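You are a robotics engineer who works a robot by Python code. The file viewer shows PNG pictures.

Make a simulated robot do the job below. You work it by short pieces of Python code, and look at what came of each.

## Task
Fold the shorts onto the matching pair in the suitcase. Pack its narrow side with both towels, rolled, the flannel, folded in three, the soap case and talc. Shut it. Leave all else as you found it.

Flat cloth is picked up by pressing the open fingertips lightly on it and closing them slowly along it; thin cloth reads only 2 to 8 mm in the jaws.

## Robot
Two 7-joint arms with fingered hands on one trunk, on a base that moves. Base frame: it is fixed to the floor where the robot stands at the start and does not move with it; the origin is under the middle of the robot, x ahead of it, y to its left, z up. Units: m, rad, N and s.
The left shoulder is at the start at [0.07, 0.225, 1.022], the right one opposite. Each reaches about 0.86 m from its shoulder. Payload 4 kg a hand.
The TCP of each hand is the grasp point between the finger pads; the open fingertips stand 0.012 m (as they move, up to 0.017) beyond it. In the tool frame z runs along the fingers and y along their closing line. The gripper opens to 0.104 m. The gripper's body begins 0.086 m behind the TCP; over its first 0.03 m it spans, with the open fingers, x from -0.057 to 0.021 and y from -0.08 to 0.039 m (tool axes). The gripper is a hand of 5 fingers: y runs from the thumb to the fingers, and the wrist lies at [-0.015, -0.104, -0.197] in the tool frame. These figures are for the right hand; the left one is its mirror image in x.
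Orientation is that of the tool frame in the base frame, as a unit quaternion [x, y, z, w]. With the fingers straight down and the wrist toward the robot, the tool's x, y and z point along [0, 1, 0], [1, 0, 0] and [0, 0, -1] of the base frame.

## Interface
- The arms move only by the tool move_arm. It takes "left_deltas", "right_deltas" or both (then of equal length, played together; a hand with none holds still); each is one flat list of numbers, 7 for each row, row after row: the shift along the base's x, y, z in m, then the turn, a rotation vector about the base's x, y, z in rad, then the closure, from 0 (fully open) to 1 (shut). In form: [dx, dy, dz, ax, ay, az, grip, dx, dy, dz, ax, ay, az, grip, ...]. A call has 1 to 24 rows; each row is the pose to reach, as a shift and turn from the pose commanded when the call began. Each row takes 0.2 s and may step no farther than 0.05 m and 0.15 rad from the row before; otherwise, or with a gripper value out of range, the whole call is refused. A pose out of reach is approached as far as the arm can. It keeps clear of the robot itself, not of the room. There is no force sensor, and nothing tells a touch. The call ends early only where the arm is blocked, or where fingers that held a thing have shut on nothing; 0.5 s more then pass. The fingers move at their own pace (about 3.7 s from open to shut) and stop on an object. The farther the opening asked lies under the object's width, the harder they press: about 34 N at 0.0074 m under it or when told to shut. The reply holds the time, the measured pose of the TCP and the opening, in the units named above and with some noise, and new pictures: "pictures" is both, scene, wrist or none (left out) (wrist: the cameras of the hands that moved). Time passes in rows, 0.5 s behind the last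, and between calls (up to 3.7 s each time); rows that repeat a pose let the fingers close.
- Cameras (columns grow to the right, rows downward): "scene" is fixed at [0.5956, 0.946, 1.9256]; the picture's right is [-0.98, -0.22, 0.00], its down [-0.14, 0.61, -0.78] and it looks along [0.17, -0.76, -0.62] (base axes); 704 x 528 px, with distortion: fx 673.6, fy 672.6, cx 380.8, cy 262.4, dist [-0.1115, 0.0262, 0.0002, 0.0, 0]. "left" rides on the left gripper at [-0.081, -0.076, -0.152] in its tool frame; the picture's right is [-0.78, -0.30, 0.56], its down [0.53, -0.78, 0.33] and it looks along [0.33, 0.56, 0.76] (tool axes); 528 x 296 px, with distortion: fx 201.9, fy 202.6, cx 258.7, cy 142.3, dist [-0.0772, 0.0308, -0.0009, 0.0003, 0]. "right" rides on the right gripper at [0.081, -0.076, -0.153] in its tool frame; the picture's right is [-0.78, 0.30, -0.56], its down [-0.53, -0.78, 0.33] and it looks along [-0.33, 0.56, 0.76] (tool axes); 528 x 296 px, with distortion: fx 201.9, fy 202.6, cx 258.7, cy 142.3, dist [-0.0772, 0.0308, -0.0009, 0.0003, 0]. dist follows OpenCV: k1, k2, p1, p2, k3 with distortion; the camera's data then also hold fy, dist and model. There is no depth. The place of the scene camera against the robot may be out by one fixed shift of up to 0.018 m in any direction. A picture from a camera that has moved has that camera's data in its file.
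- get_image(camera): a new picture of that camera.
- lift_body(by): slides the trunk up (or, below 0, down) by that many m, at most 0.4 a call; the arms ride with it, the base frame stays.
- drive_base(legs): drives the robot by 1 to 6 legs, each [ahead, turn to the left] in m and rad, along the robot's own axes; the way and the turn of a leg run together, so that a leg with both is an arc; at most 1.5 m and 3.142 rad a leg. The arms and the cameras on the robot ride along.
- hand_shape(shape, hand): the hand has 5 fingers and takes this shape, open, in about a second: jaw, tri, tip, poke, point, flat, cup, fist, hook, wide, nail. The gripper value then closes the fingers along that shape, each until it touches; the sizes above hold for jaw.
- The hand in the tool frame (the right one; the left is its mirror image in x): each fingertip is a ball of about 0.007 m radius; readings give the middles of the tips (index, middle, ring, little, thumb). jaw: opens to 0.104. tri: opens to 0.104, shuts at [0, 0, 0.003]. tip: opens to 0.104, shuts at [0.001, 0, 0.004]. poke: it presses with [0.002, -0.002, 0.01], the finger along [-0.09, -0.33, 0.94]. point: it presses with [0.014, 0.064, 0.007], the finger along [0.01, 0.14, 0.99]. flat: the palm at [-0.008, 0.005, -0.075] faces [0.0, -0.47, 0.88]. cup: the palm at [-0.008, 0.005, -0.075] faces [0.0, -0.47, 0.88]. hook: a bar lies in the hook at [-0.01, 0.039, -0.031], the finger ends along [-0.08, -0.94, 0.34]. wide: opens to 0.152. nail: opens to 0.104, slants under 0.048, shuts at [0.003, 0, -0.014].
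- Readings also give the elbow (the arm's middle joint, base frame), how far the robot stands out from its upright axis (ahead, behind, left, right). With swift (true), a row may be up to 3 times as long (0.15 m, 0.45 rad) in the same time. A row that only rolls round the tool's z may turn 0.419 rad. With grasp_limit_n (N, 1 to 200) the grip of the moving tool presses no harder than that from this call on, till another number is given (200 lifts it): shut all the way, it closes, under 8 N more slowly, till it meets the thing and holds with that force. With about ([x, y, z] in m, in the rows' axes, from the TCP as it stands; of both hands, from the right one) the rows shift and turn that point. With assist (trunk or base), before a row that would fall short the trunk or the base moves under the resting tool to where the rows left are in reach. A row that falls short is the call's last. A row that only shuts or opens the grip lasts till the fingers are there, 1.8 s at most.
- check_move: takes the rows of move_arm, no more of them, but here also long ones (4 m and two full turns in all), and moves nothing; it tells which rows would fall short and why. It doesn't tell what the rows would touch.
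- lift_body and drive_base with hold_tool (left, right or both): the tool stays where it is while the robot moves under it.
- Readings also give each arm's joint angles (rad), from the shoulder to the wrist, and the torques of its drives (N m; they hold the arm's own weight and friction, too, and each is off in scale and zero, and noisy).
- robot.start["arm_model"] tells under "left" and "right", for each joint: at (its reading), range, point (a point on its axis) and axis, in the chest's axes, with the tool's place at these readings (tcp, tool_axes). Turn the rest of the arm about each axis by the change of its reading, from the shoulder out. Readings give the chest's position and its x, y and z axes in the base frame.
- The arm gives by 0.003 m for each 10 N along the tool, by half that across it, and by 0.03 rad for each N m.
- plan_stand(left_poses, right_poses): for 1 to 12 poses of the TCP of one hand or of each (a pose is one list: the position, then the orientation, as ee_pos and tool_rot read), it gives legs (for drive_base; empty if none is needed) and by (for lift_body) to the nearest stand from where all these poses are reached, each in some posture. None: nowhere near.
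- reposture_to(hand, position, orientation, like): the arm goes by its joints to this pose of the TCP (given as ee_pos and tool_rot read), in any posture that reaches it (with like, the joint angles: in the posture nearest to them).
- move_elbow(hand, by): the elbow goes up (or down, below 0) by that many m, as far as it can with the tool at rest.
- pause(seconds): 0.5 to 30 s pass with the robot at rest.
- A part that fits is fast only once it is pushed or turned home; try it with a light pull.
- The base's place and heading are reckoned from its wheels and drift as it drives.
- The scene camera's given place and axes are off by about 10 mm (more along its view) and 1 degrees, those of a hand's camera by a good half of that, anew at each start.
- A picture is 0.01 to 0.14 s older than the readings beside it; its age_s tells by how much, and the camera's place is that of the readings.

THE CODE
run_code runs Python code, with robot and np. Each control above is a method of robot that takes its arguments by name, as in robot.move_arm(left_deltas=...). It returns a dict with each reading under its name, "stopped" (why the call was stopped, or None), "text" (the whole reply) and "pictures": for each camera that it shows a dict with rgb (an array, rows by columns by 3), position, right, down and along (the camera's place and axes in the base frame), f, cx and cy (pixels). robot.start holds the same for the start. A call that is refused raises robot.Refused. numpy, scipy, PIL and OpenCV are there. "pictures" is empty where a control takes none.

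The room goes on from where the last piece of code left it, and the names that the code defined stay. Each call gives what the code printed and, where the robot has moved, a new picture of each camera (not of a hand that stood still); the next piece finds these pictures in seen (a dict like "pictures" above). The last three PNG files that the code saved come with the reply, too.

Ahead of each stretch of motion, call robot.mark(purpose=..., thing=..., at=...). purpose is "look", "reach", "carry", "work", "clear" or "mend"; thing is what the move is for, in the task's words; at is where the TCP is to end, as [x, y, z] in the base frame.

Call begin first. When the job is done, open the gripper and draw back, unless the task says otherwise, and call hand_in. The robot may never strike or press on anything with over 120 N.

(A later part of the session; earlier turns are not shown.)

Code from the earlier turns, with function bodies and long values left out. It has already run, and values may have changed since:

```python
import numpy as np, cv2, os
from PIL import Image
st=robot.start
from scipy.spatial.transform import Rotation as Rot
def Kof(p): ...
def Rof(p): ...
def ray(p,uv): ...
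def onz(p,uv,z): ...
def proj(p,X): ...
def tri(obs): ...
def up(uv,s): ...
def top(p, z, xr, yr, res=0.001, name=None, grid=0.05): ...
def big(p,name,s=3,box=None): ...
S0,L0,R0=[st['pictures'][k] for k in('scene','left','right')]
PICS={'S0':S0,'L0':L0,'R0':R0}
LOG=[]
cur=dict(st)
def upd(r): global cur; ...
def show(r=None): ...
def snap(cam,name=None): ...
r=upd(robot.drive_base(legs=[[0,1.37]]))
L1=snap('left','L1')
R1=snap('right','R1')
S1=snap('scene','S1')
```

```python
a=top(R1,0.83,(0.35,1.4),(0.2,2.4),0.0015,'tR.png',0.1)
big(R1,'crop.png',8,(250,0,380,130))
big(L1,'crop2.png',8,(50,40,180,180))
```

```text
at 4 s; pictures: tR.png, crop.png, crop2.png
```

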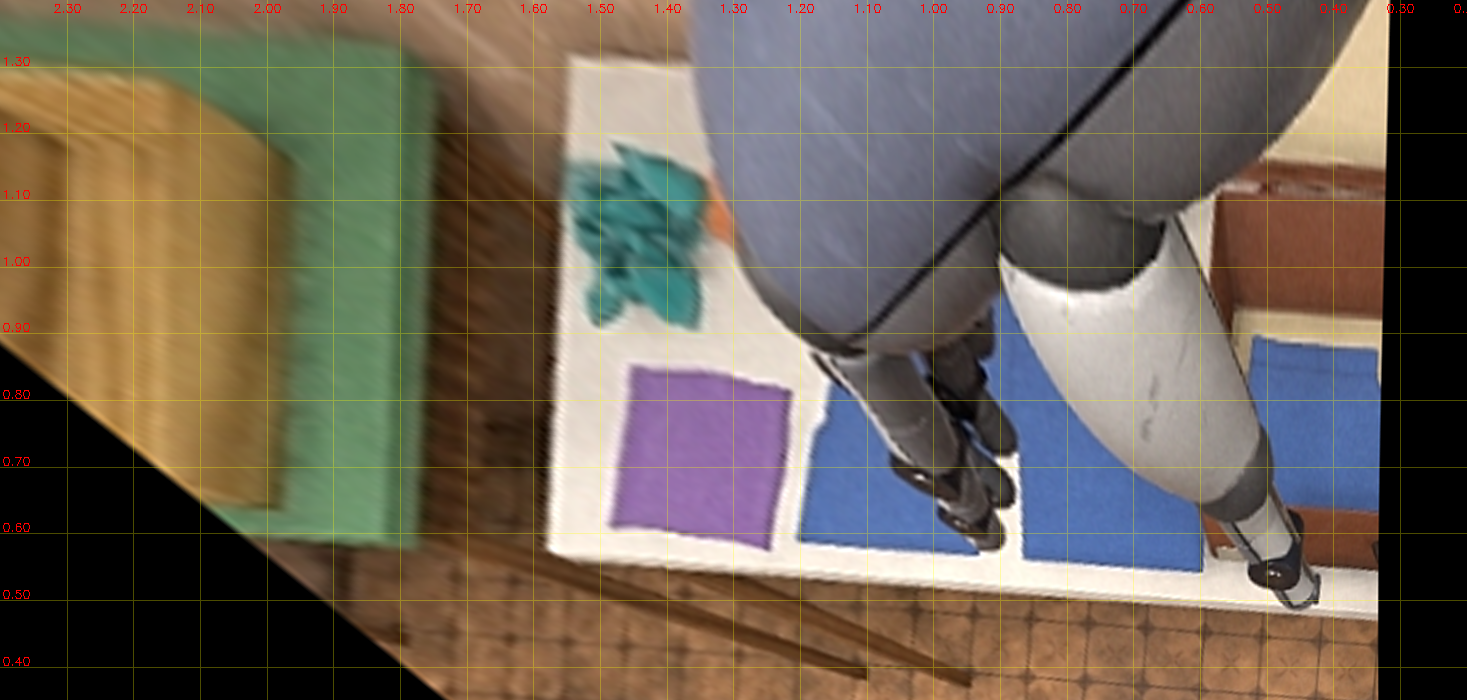

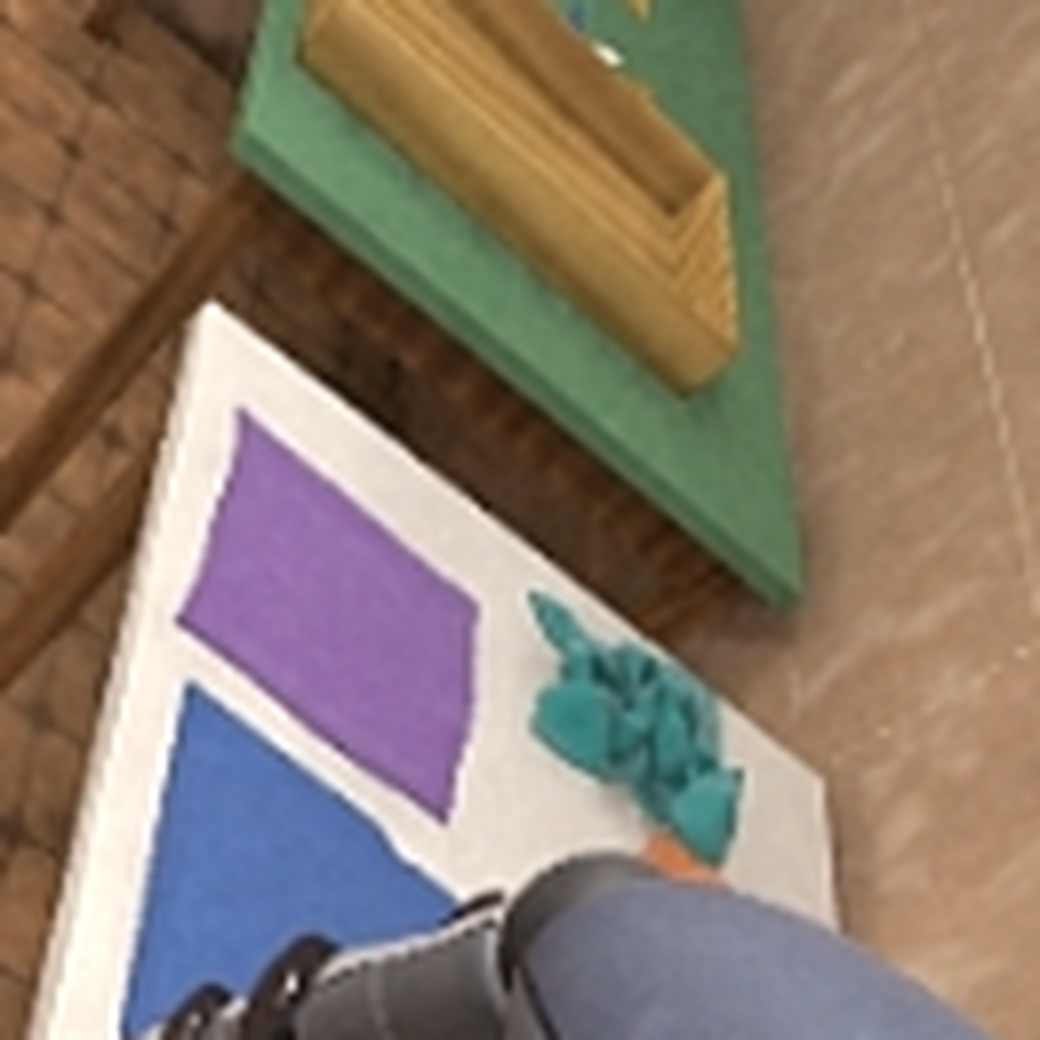

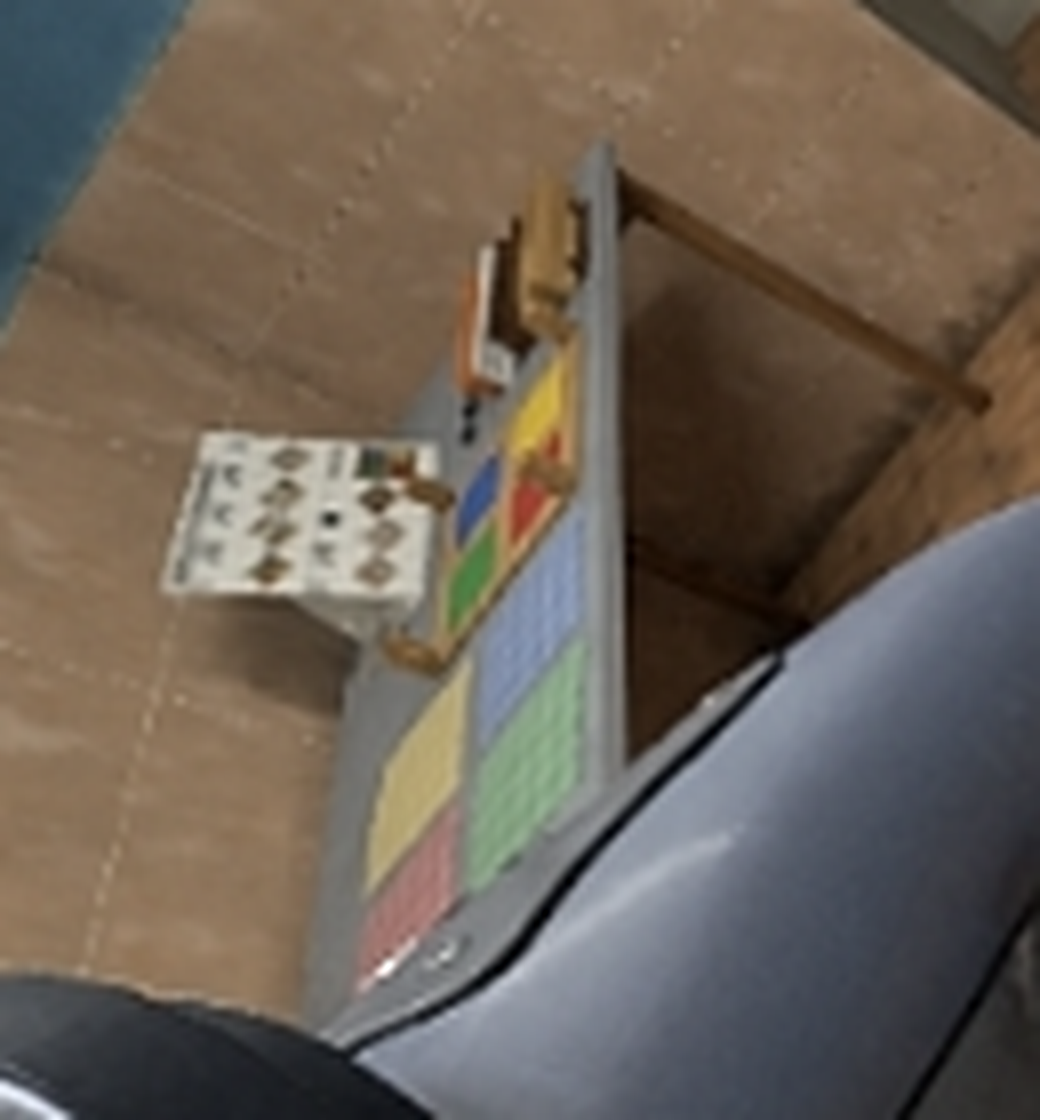

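```python
from scipy.optimize import least_squares
AM=st['arm_model']
def _rod(a,t):
    K=np.array([[0,-a[2],a[1]],[a[2],0,-a[0]],[-a[1],a[0],0]]);return np.eye(3)+np.sin(t)*K+(1-np.cos(t))*K@K
ARM={}
for h in('left','right'):
    m=AM[h]; ax=np.array(m['axis']);ax/=np.linalg.norm(ax,axis=1)[:,None]
    U,_,V=np.linalg.svd(np.array(m['tool_axes']).T)
    ARM[h]=dict(at=np.array(m['at']),rg=np.array(m['range']),pt=np.array(m['point']),ax=ax,tcp=np.array(m['tcp']),R=U@V)
def fk(h,q,jac=False):
    m=ARM[h];R=np.eye(3);t=np.zeros(3);P=[];A=[]
    for i in range(7):
        P.append(R@m['pt'][i]+t);A.append(R@m['ax'][i])
        Ri=_rod(m['ax'][i],q[i]-m['at'][i]); t=R@(m['pt'][i]-Ri@m['pt'][i])+t; R=R@Ri
    p=R@m['tcp']+t;Rt=R@m['R'];P=np.array(P);A=np.array(A)
    if jac: return p,Rt,P,np.vstack([np.cross(A,p-P).T,A.T])
    return p,Rt,P
def ik(h,p,R,q0,it=60,mid=0.0):
    m=ARM[h];q=np.array(q0,float);lo=m['rg'][:,0]+0.03;hi=m['rg'][:,1]-0.03
    for k in range(it):
        pp,RR,P,J=fk(h,q,True)
        e=np.r_[p-pp,0.3*Rot.from_matrix(R@RR.T).as_rotvec()];J=J*np.r_[1,1,1,.3,.3,.3][:,None]
        if np.linalg.norm(e)<3e-4: break
        w=np.ones(7)
        for _ in range(2):
            Jw=J*w; dq=w*(Jw.T@np.linalg.solve(Jw@Jw.T+4e-4*np.eye(6),e))
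            bad=((q<=lo+1e-6)&(dq<0))|((q>=hi-1e-6)&(dq>0))
            if not bad.any(): break
            w[bad]=0
        n=np.abs(dq).max()
        if n>0.4:dq*=0.4/n
        q=np.clip(q+dq,lo,hi)
    return q,np.linalg.norm(e)
def Rz(a): return Rot.from_euler('z',a).as_matrix()
RD=np.array([[0,1,0],[1,0,0],[0,0,-1.]]).T
def ori(yaw=0,pitch=0,roll=0):
    # degrees. yaw: direction of tool y (thumb->fingers). pitch>0: fingertips swing toward the finger side (wrist goes back/low). roll>0: fingertips swing to the left of that direction
    return Rz(np.radians(yaw))@Rot.from_euler('x',roll,degrees=True).as_matrix()@Rot.from_euler('y',-pitch,degrees=True).as_matrix()@RD
for h in ARM:
    p,R,P=fk(h,ARM[h]['at']);print(h,p,R.T@(P[5]-p),R.T@(P[6]-p),np.linalg.norm(P[3]-P[1]),np.linalg.norm(P[5]-P[3]))
    p,R,P=fk(h,np.zeros(7));print(p,R,P)
rng=np.random.default_rng(0)
def iks(h,p,R,n=30):
    out=[];rg=ARM[h]['rg']
    for k in range(n):
        q,e=ik(h,p,R,rng.uniform(rg[:,0],rg[:,1]))
        if e<1e-3: out.append(q)
    return out
for q in iks('left',np.array([0.55,0.15,-0.3]),ori(0),30): print(q,fk('left',q)[2][3])
```

```text
left [0.5007 0.3309 0.241 ] [ 0.015  -0.1044 -0.1973] [ 0.015  -0.0713 -0.1534] 0.33062084023848226 0.31061353801790414
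[ 0.0345  0.21   -0.8603] [[-0.0001  0.7987 -0.6017]
 [ 1.      0.0002  0.    ]
 [ 0.0001 -0.6017 -0.7987]] [[ 0.0698  0.1549  0.0001]
 [ 0.0698  0.2249  0.0001]
 [ 0.0698  0.2248 -0.0989]
 [ 0.0897  0.2249 -0.3299]
 [ 0.0698  0.225  -0.4291]
 [ 0.0698  0.225  -0.6399]
 [ 0.0699  0.225  -0.6949]]
right [ 0.5769 -0.1391  0.2889] [-0.015  -0.1045 -0.1972] [-0.015  -0.0714 -0.1533] 0.330609059162026 0.3106447810602972
[ 0.0347 -0.2101 -0.8603] [[-0.      0.7987 -0.6017]
 [ 1.      0.     -0.    ]
 [ 0.     -0.6017 -0.7987]] [[ 0.0698 -0.1551  0.0001]
 [ 0.0698 -0.2251  0.0001]
 [ 0.0698 -0.2251 -0.0989]
 [ 0.0898 -0.2251 -0.3299]
 [ 0.0699 -0.2251 -0.4291]
 [ 0.0699 -0.2251 -0.6399]
 [ 0.0699 -0.2251 -0.6949]]
[ 0.5642  0.4347 -0.5893  1.9432 -2.8323  1.6193 -2.4683] [ 0.2464  0.3539 -0.2479]
[ 0.912   0.7037 -1.0805  1.9434 -2.5821  1.4406 -2.0876] [ 0.2836  0.425  -0.1534]
[ 0.8629  0.682  -1.0166  1.9437 -2.6062  1.4647 -2.1272] [ 0.2794  0.4198 -0.1654]
[ 1.4818  0.7634 -1.7911  1.9439  0.7451 -1.164   1.4241] [ 0.3204  0.439  -0.0266]
[ 0.874   0.6881 -1.0315  1.9444  0.5409 -1.4589  1.0242] [ 0.2802  0.4212 -0.1626]
[ 0.3587 -0.2144 -0.0316  1.9435 -0.2152 -1.6547 -0.0489] [ 0.2016  0.1541 -0.2947]
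[ 2.0332  0.4492 -2.5356  1.944   0.8172 -0.7455  1.9264] [0.3476 0.3579 0.1203]
[ 0.3622 -0.3498  0.0708  1.9434  2.8279  1.6179  2.9538] [ 0.1984  0.1132 -0.2832]
[ 0.5642  0.4347 -0.5893  1.9432 -2.8323  1.6193 -2.4684] [ 0.2464  0.3538 -0.2479]
at 4 s; pictures: none, as the robot has not moved
```

```python
import time
def segd(a,b,c,d):
    t=np.linspace(0,1,9)[:,None];P=a+(b-a)*t;u=d-c
    s=np.clip((P-c)@u/(u@u),0,1)[:,None];return np.linalg.norm(P-(c+s*u),axis=1).min()
def caps(h,q):
    p,R,P=fk(h,q);sx=-1 if h=='left' else 1
    cam=p+R@np.array([sx*0.081,-0.076,-0.153])
    kn=p+R@np.array([-sx*0.015,0.01,-0.07])
    return [(P[1],P[3],0.055),(P[3],P[5],0.048),(P[5],kn,0.045),(kn,p,0.04),(P[6],cam,0.025)]
def clear(ql,qr):
    return min(segd(a,b,c,d)-r-s for a,b,r in caps('left',ql) for c,d,s in caps('right',qr))
def toch(base,p,R):
    x,y,th,z=base;Q=Rz(-th);return Q@(np.array(p)-[x,y,z]),Q@R
def marg(h,q):
    rg=ARM[h]['rg'];return np.minimum(q-rg[:,0],rg[:,1]-q).min()
QL=np.array([1.48,0.76,-1.79,1.94,0.745,-1.16,1.42]);QR=np.array([1.48,0.76,-1.79,1.94,-0.745,1.16,-1.42])
print(fk('left',QL)[:2],fk('right',QR)[:2],fk('right',QR)[2][3])
for q in iks('right',np.array([0.55,-0.15,-0.3]),ori(0),30): print(q,fk('right',q)[2][3])
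```

```text
(array([ 0.5507,  0.1485, -0.3005]), array([[ 0.0052,  1.    ,  0.0003],
       [ 1.    , -0.0052, -0.0009],
       [-0.0009,  0.0004, -1.    ]])) (array([ 0.308 , -0.0208, -0.2048]), array([[ 0.7066, -0.1037, -0.7   ],
       [ 0.6964, -0.0736,  0.7139],
       [-0.1255, -0.9919,  0.0202]])) [ 0.321  -0.4383 -0.0272]
[ 1.0782  0.754  -1.2919  1.9436  0.6274 -1.3615  1.1733] [ 0.2959 -0.437  -0.1151]
[ 0.3603 -0.3428  0.0639  1.9438  2.8323  1.6193  2.9618] [ 0.1982 -0.1154 -0.2841]
[ 2.0279  0.4552 -2.5269  1.944  -2.3227  0.7524 -1.2238] [ 0.3476 -0.3599  0.1184]
[ 2.0179  0.4677 -2.5111  1.9438  0.8207 -0.7643  1.9014] [ 0.3472 -0.3634  0.1151]
[ 0.3617 -0.3615  0.0784  1.9439  2.8191  1.6132  2.943 ] [ 0.1979 -0.1098 -0.2821]
[ 1.8759  0.603  -2.3021  1.9437  0.8199 -0.9057  1.7238] [ 0.3411 -0.4     0.0715]
[ 1.479   0.7633 -1.7879  1.9438  0.7444 -1.1658  1.4226] [ 0.3203 -0.4391 -0.0274]
[ 2.0333  0.4483 -2.5356  1.9443 -2.3239  0.746  -1.2146] [ 0.3477 -0.3579  0.1202]
[ 0.3588 -0.1956 -0.0463  1.9438 -0.2014 -1.6586 -0.0288] [ 0.2021 -0.16   -0.2958]
[ 0.3623 -0.3691  0.0845  1.9437 -0.3276 -1.6104 -0.2066] [ 0.1978 -0.1076 -0.2812]
[ 2.0132  0.4734 -2.5036  1.9437  0.8216 -0.7697  1.8938] [ 0.347  -0.365   0.1136]
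[ 0.3602 -0.3425  0.0633  1.9439  2.8323  1.6194  2.9624] [ 0.1982 -0.1155 -0.2842]
at 4 s; pictures: none, as the robot has not moved
```

```python
SEEDS=[np.array(s) for s in([0.87,0.69,-1.03,1.9,0.54,-1.46,1.02],[1.48,0.76,-1.79,1.9,0.745,-1.16,1.42],[1.9,0.6,-1.8,1.2,1.2,-1.3,1.0])]
def sols(h,p,R):
    o=[]
    for s in SEEDS:
        q,e=ik(h,p,R,s,40)
        if e<2e-3:o.append(q)
    return o
def evalstand(base,PL,PR):
    worst=9;det=[]
    for (pl,Rl),(pr,Rr) in zip(PL,PR):
        sl=sols('left',*toch(base,pl,Rl));sr=sols('right',*toch(base,pr,Rr))
        if not sl or not sr: return -9,None
        best=max(((min(clear(a,b),0.3*marg('left',a),0.3*marg('right',b)),a,b) for a in sl for b in sr),key=lambda t:t[0])
        worst=min(worst,best[0]);det.append(best)
    return worst,det
ZT=0.83
def arc(p0,p1,h,ts): return [np.array([*(np.array(p0)+(np.array(p1)-p0)*(1-np.cos(np.pi*t))/2),ZT+0.012+h*np.sin(np.pi*t)]) for t in ts]
ts=[0,1,0.5]
A=arc((0.62,1.16),(0.59,0.63),0.2,ts);B=arc((0.97,1.02),(0.95,0.71),0.14,ts)
t0=time.time();res=[]
for name,ths,ys in(('X',(0,20,40),(0.6,0.7,0.8)),('Y',(-20,-40),(0.9,1.0,1.1))):
  for th in ths:
    for by in ys:
      for bz in(1.1,1.25):
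        base=(0.17+0.05*by,by,np.radians(th),bz)
        for yl,yr in(((-60,60),(-90,60),(-45,45),(0,0)) if name=='X' else ((-90,60),(-90,90),(-45,45),(0,0))):
            PL=[(p,ori(yl)) for p in (A if name=='X' else B)];PR=[(p,ori(yr)) for p in (B if name=='X' else A)]
            w,det=evalstand(base,PL,PR)
            if w>-9: res.append((round(w,3),name,th,by,bz,yl,yr))
print(time.time()-t0)
for r in sorted(res,reverse=True)[:25]:print(r)
```

```text
3.984907388687134
(np.float64(0.018), 'Y', -40, 1.1, 1.1, -45, 45)
(np.float64(0.016), 'X', 40, 0.7, 1.1, -60, 60)
(np.float64(0.013), 'X', 40, 0.7, 1.1, -45, 45)
at 4 s; pictures: none, as the robot has not moved
```

```python
t0=time.time();res=[]
for name,ths,ys in(('X',(0,15,30,45),(0.6,0.7,0.8)),('Y',(0,-15,-30,-45),(0.9,1.0,1.1,1.2))):
  for th in ths:
    for by in ys:
      for bz in(1.05,1.15,1.25):
        base=(0.175+0.05*by,by,np.radians(th),bz)
        for yl,yr in(((-90,90),(-60,90),(-90,60),(-60,60),(-45,45))):
          for ro in(15,30):
            PL=[(p,ori(yl,0,ro if name=='Y' else 0)) for p in (A if name=='X' else B)];PR=[(p,ori(yr,0,-ro if name=='X' else 0)) for p in (B if name=='X' else A)]
            w,det=evalstand(base,PL,PR)
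            if w>-9: res.append((round(float(w),3),name,th,by,bz,yl,yr,ro))
print(time.time()-t0)
for r in sorted(res,reverse=True)[:30]:print(r)
```

```text
33.119927167892456
(0.072, 'X', 30, 0.7, 1.15, -60, 90, 30)
(0.07, 'X', 30, 0.7, 1.05, -60, 90, 30)
(0.07, 'X', 30, 0.7, 1.05, -60, 60, 30)
(0.063, 'X', 15, 0.8, 1.05, -90, 90, 30)
(0.063, 'X', 15, 0.8, 1.05, -90, 60, 30)
(0.062, 'X', 30, 0.7, 1.15, -90, 90, 30)
(0.062, 'X', 30, 0.7, 1.05, -90, 90, 30)
(0.062, 'X', 30, 0.7, 1.05, -90, 60, 30)
(0.057, 'X', 15, 0.8, 1.05, -60, 90, 30)
(0.056, 'X', 15, 0.8, 1.05, -60, 60, 30)
(0.054, 'X', 15, 0.8, 1.15, -60, 60, 30)
(0.054, 'X', 15, 0.8, 1.15, -90, 60, 30)
(0.034, 'X', 15, 0.8, 1.15, -60, 90, 30)
(0.034, 'X', 15, 0.8, 1.15, -90, 90, 30)
(0.027, 'Y', -30, 1.1, 1.05, -90, 90, 30)
(0.027, 'Y', -30, 1.1, 1.05, -90, 60, 30)
(0.025, 'X', 15, 0.8, 1.05, -45, 45, 30)
(0.024, 'Y', -15, 1.0, 1.05, -90, 90, 30)
(0.024, 'Y', -15, 1.0, 1.05, -90, 60, 30)
(0.015, 'X', 45, 0.7, 1.25, -45, 45, 30)
(0.015, 'X', 45, 0.7, 1.25, -45, 45, 15)
(0.01, 'Y', -45, 1.1, 1.25, -60, 60, 30)
(0.01, 'Y', -45, 1.1, 1.25, -60, 60, 15)
(0.01, 'Y', -45, 1.1, 1.25, -90, 60, 30)
(0.009, 'X', 45, 0.7, 1.25, -60, 90, 30)
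(0.009, 'X', 45, 0.7, 1.25, -60, 60, 30)
(0.009, 'X', 45, 0.7, 1.25, -60, 60, 15)
at 4 s; pictures: none, as the robot has not moved
```

```python
robot.mark(purpose='reach',thing='shorts',at=[0.52,1.23,1.26])
r=upd(robot.drive_base(legs=[[0.665,0],[0.10,-0.9]]))
show()
L2=snap('left','L2');R2=snap('right','R2');S2=snap('scene','S2')
big(L2,'L.png');big(R2,'R.png')
```

```text
time 10.0
stopped None
left_ee_pos [0.525, 1.2447, 1.2624]
left_tool_rot [0.535, 0.845, -0.002, 0.002]
left_opening 0.1037
left_joint angles [2.627, 0.763, -1.808, 1.143, 1.819, -1.738, 0.374]
right_ee_pos [0.7934, 0.851, 1.3109]
right_tool_rot [0.537, 0.844, 0.0, 0.0]
right_opening 0.1037
right_joint angles [2.412, 0.075, -1.375, 0.396, -1.689, 1.833, -2.817]
robot x, y, heading [0.2096, 0.7344, 0.438]
chest position [0.2118, 0.7316, 1.0221]
at 10 s; pictures: scene, right, left, L.png, R.png
```

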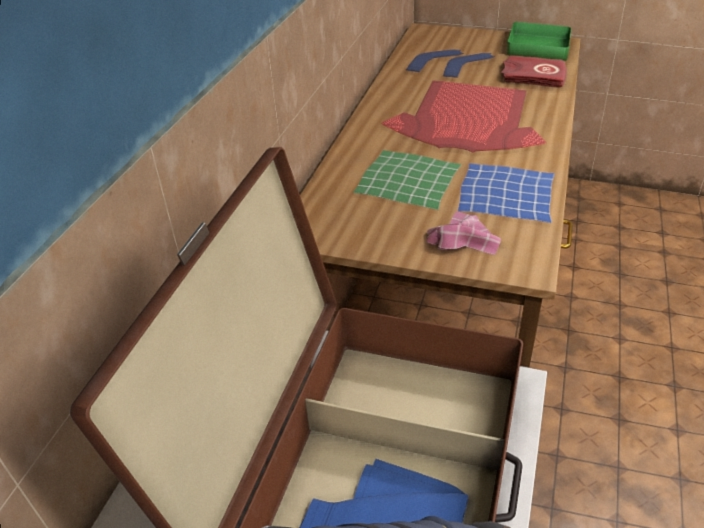

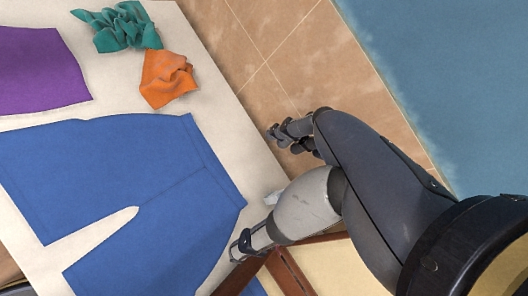

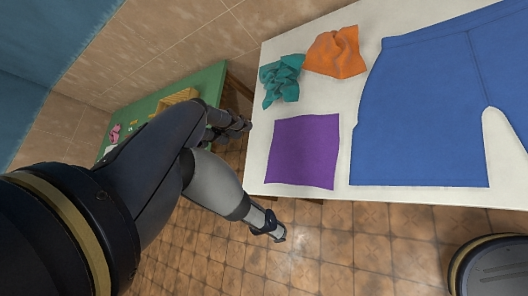

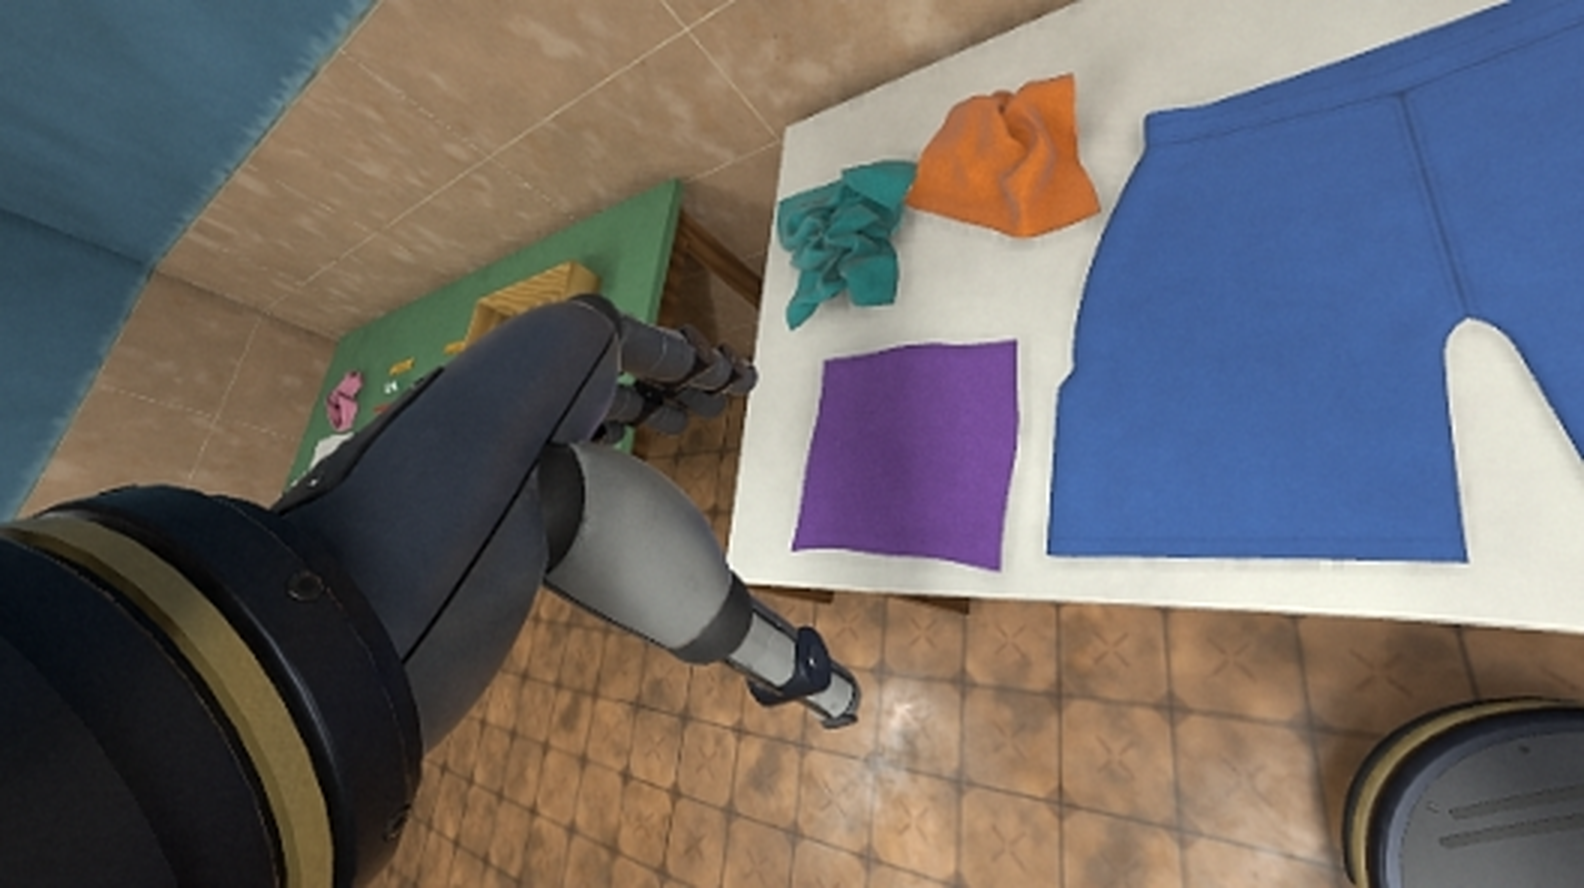

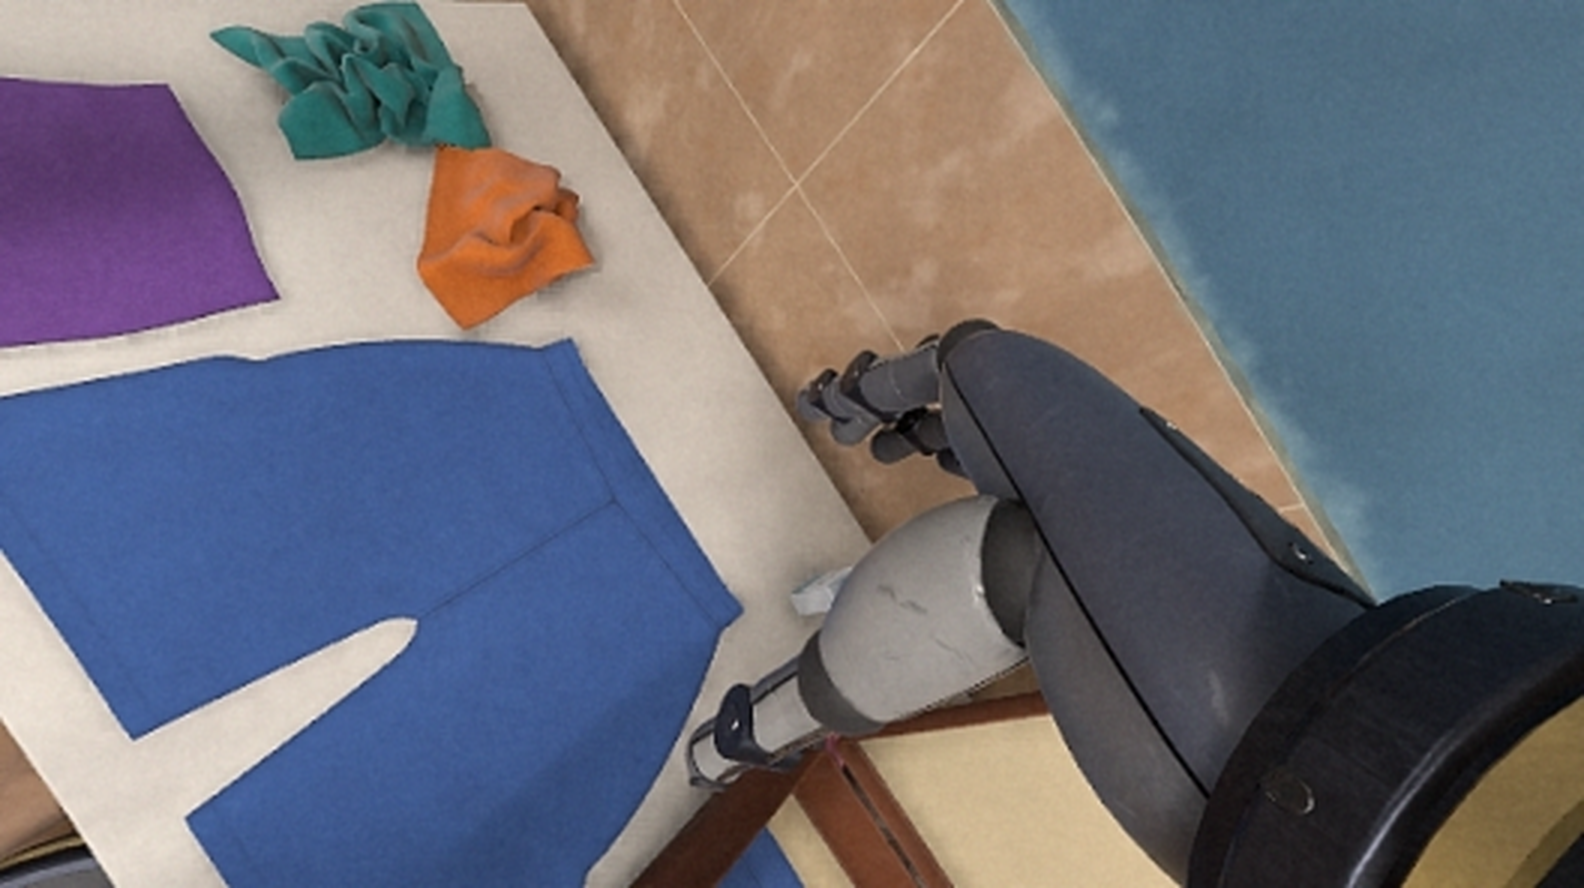

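```python
for n,a,b in(('waistL',(1148,114),(572,339)),('hemL in',(1466,561),(135,740)),('crotch',(1470,318),(416,623)),('flannel BR',(1016,340),(279,298)),('flannel BL',(824,360),(168,85)),('table BL',(787,127),(525,3)),('band mid',(1403,95),(612,501)),('orange',(1100,210),(465,329)),('orange2',(1073,74),(594,266))):
    print(n,*tri([(L2,up(a,3)),(R2,up(b,3))]))
a=top(L2,0.83,(0.45,1.35),(0.5,1.65),0.001,'tL.png',0.05)
a=top(R2,0.83,(0.45,1.35),(0.5,1.65),0.001,'tR.png',0.05)
big(R2,'crop.png',8,(50,0,220,120))
```

```text
waistL [1.0764 1.085  0.7932] [0.0096 0.0096]
hemL in [0.5756 0.957  0.7879] [0.0096 0.0096]
crotch [0.7623 0.909  0.7905] [0.0104 0.0104]
flannel BR [0.8341 1.2552 0.7839] [0.0089 0.0089]
flannel BL [0.8693 1.5057 0.7816] [0.0076 0.0076]
table BL [1.3679 1.6095 0.7663] [0.0071 0.0071]
band mid [0.9965 0.8932 0.7867] [0.0099 0.0099]
orange [0.9734 1.1507 0.7855] [0.0084 0.0084]
orange2 [1.148  1.1504 0.8221] [0.0101 0.0101]
at 10 s; pictures: tL.png, tR.png, crop.png
```

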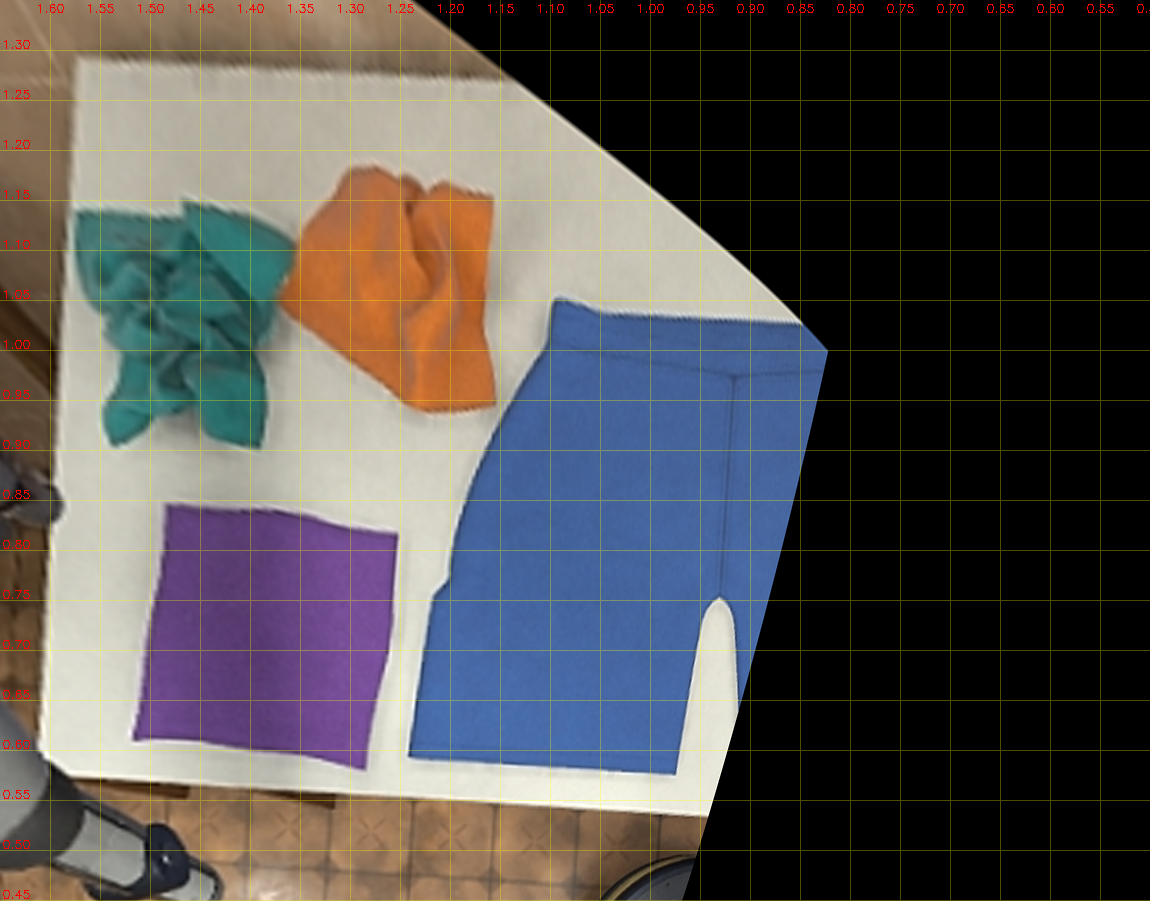

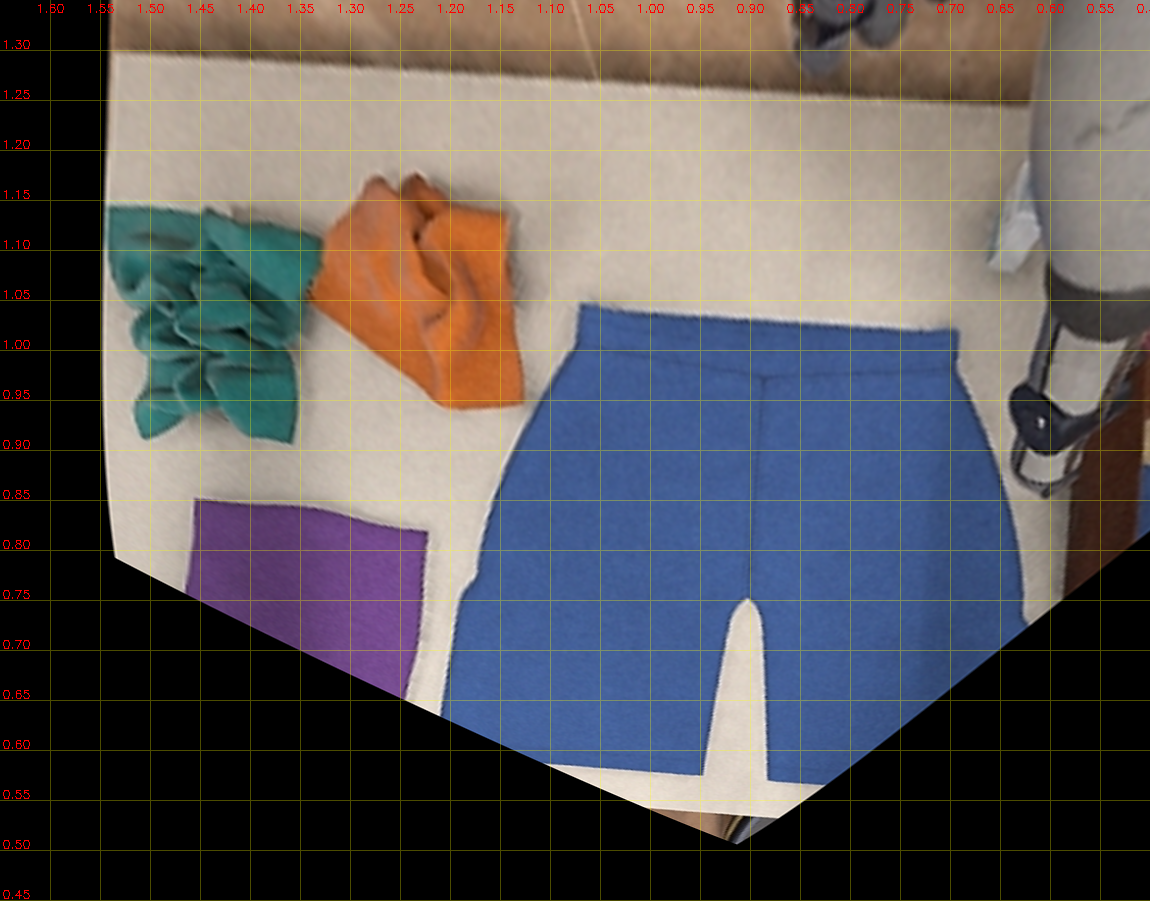

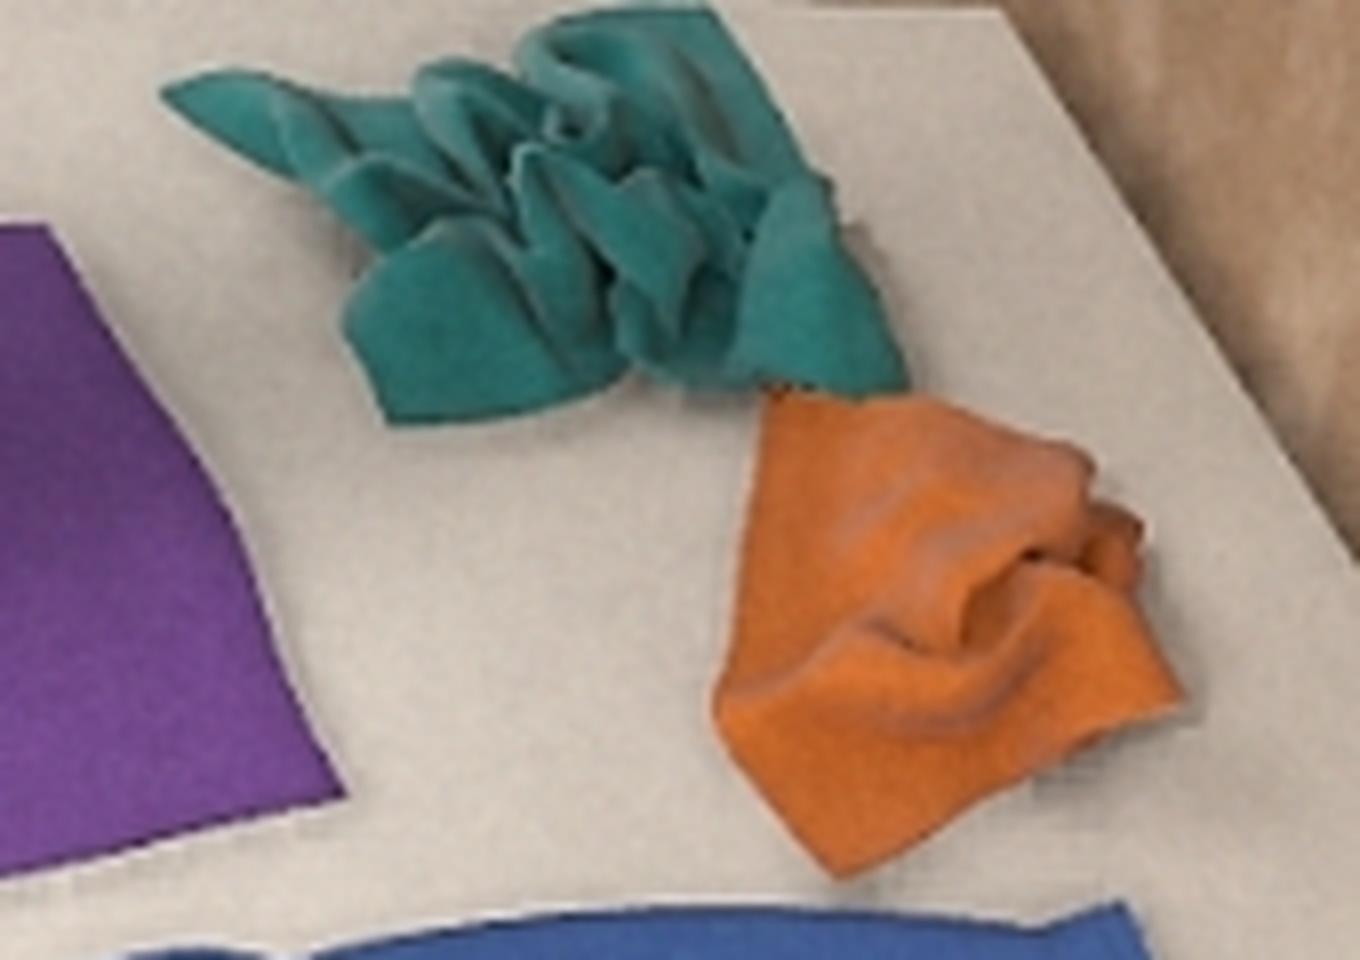

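```python
def toolpose(p,h=None):
    h=h or p['cam'];s=p['state'];return np.array(s[h+'_ee_pos']),Rot.from_quat(s[h+'_tool_rot']).as_matrix()
def tipsW(p,h=None):
    h=h or p['cam'];t,R=toolpose(p,h);return np.array(p['state'][h+'_fingertips'])@R.T+t
def overlay(p,X,name,s=4,box=None,rad=None,col=(255,0,0)):
    box=box or (0,0,p['rgb'].shape[1],p['rgb'].shape[0])
    im=Image.fromarray(p['rgb']).crop(box);im=np.array(im.resize((int(im.width*s),int(im.height*s)),Image.LANCZOS))
    X=np.array(X).reshape(-1,3)
    for x,uv in zip(X,proj(p,X)):
        c=((uv-box[:2]+0.5)*s-0.5).round().astype(int)
        r=4 if rad is None else int(rad/np.linalg.norm(x-p['position'])*p['f']*s)
        cv2.circle(im,tuple(int(v) for v in c),r,col,1);cv2.circle(im,tuple(int(v) for v in c),1,col,-1)
    Image.fromarray(im).save(name)
overlay(L1,tipsW(L1),'L.png',7,(180,90,320,260),0.007)
overlay(R1,tipsW(R1),'R.png',7,(200,100,340,280),0.007)
print(proj(L1,tipsW(L1)),proj(R1,tipsW(R1)))
for p in(L0,L1,L2,R0,R1,R2):
    t,R=toolpose(p);print(R.T@(p['position']-t),(Rof(p)@R).ravel())
```

```text
[[247.8114 130.5821]
 [236.7637 138.3744]
 [222.8127 144.6064]
 [201.4993 148.594 ]
 [280.4679 245.9371]] [[269.118  129.6006]
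 [280.6144 138.5148]
 [294.3374 145.0609]
 [315.0786 148.0168]
 [236.7015 245.4272]]
[-0.0815 -0.0763 -0.1514] [-0.7762 -0.2962  0.5564  0.5346 -0.7771  0.3321  0.3341  0.5553  0.7615]
[-0.0809 -0.0769 -0.1516] [-0.7761 -0.2972  0.5561  0.5358 -0.7757  0.3332  0.3325  0.5566  0.7614]
[-0.0818 -0.0765 -0.1515] [-0.7751 -0.2969  0.5577  0.5357 -0.7769  0.3309  0.335   0.5553  0.7613]
[ 0.0805 -0.0766 -0.1529] [-0.7768  0.2959 -0.5559 -0.5338 -0.7775  0.3322 -0.334   0.5549  0.762 ]
[ 0.081  -0.0771 -0.153 ] [-0.7777  0.295  -0.5552 -0.5329 -0.778   0.3328 -0.3337  0.5547  0.7623]
[ 0.0806 -0.0771 -0.1528] [-0.7767  0.2963 -0.5557 -0.5342 -0.7772  0.3323 -0.3334  0.555   0.7621]
at 10 s; pictures: L.png, R.png
```

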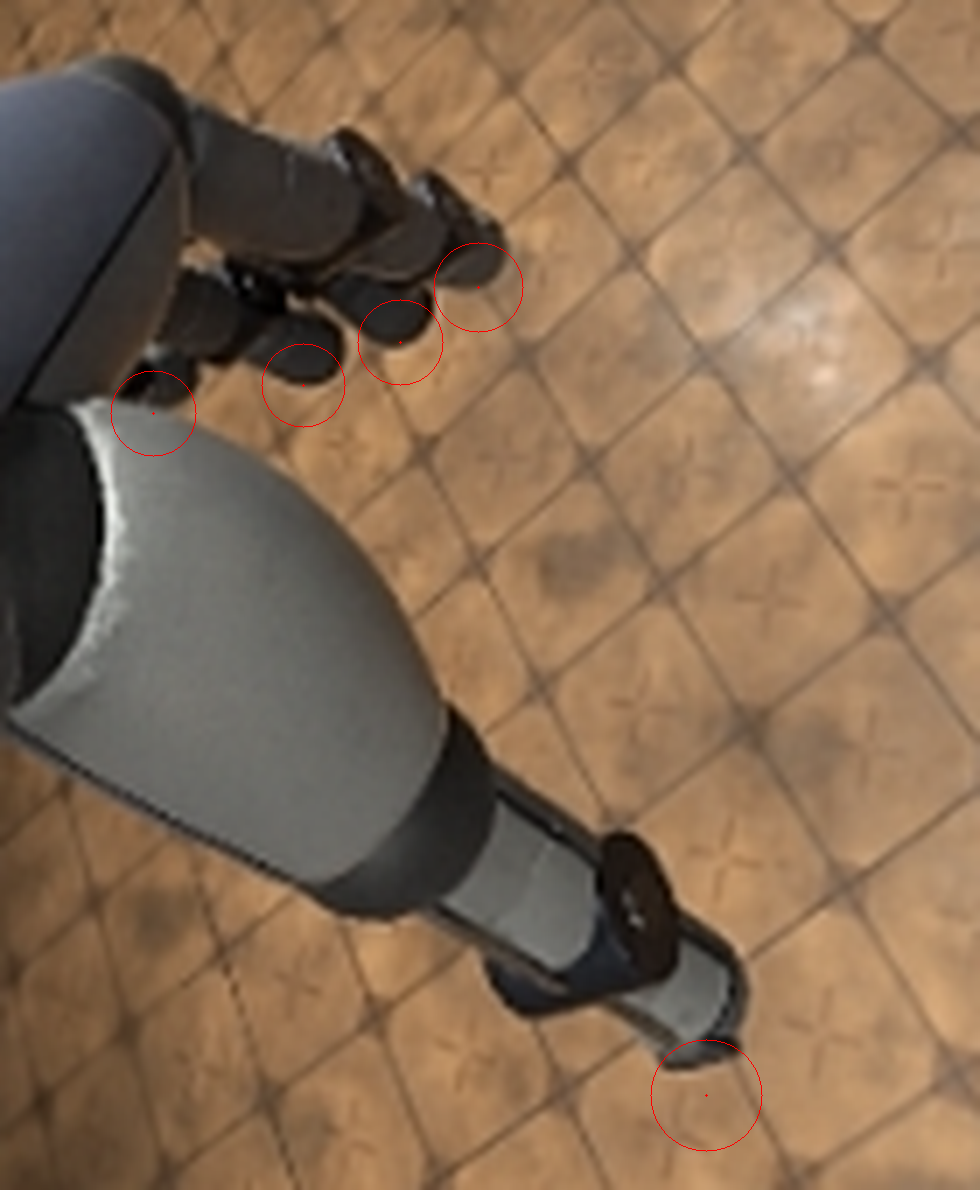

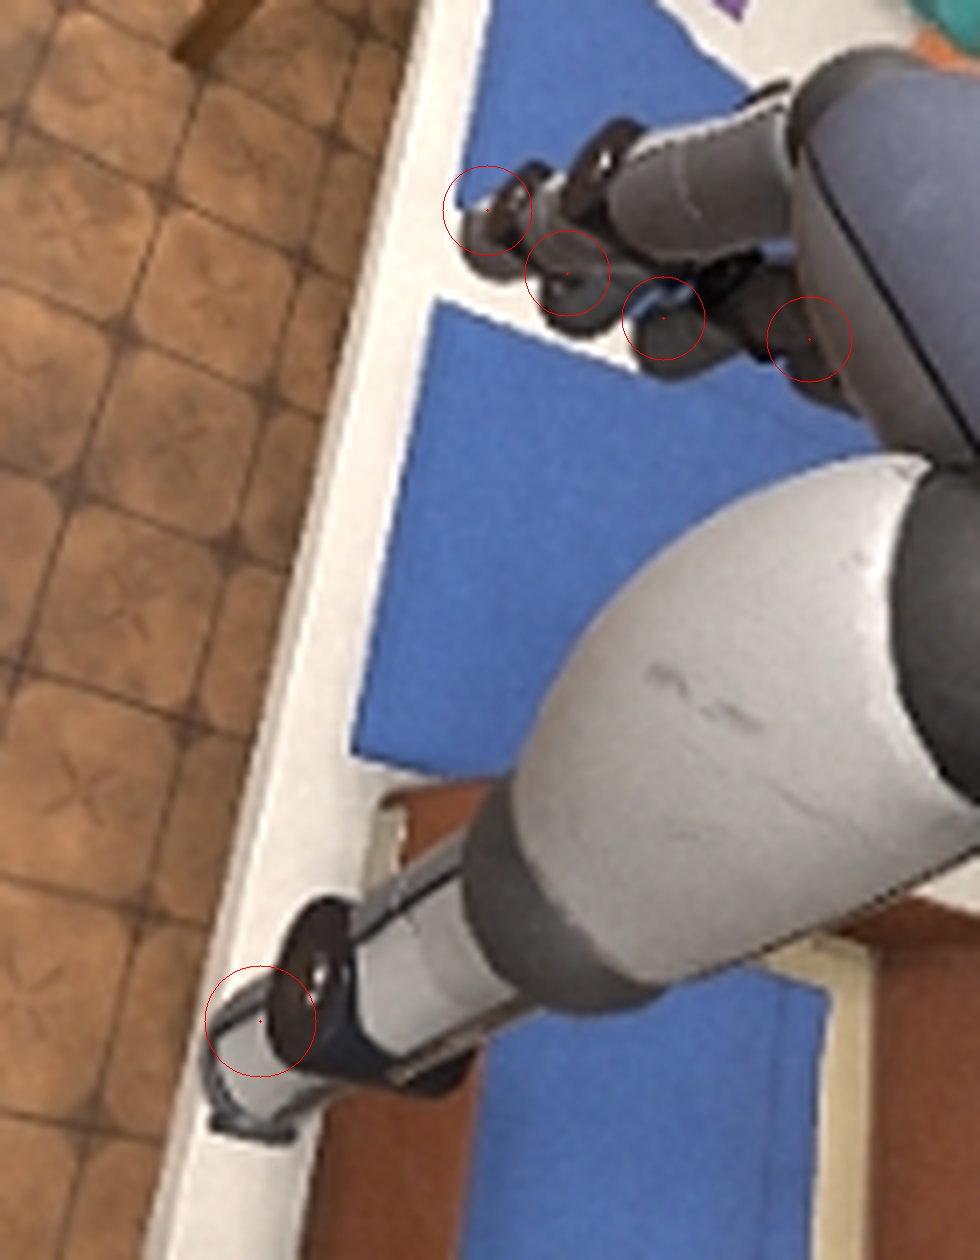

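```python
ims=[top(p,0.0,(-0.9,1.3),(-0.9,2.3),0.004,None,0.5) for p in (L0,L1,L2,R0,R1,S1)]
Image.fromarray(np.vstack([np.hstack(ims[0:2]),np.hstack(ims[2:4]),np.hstack(ims[4:6])])).save('floor.png')
```

```text
at 10 s; pictures: floor.png
```

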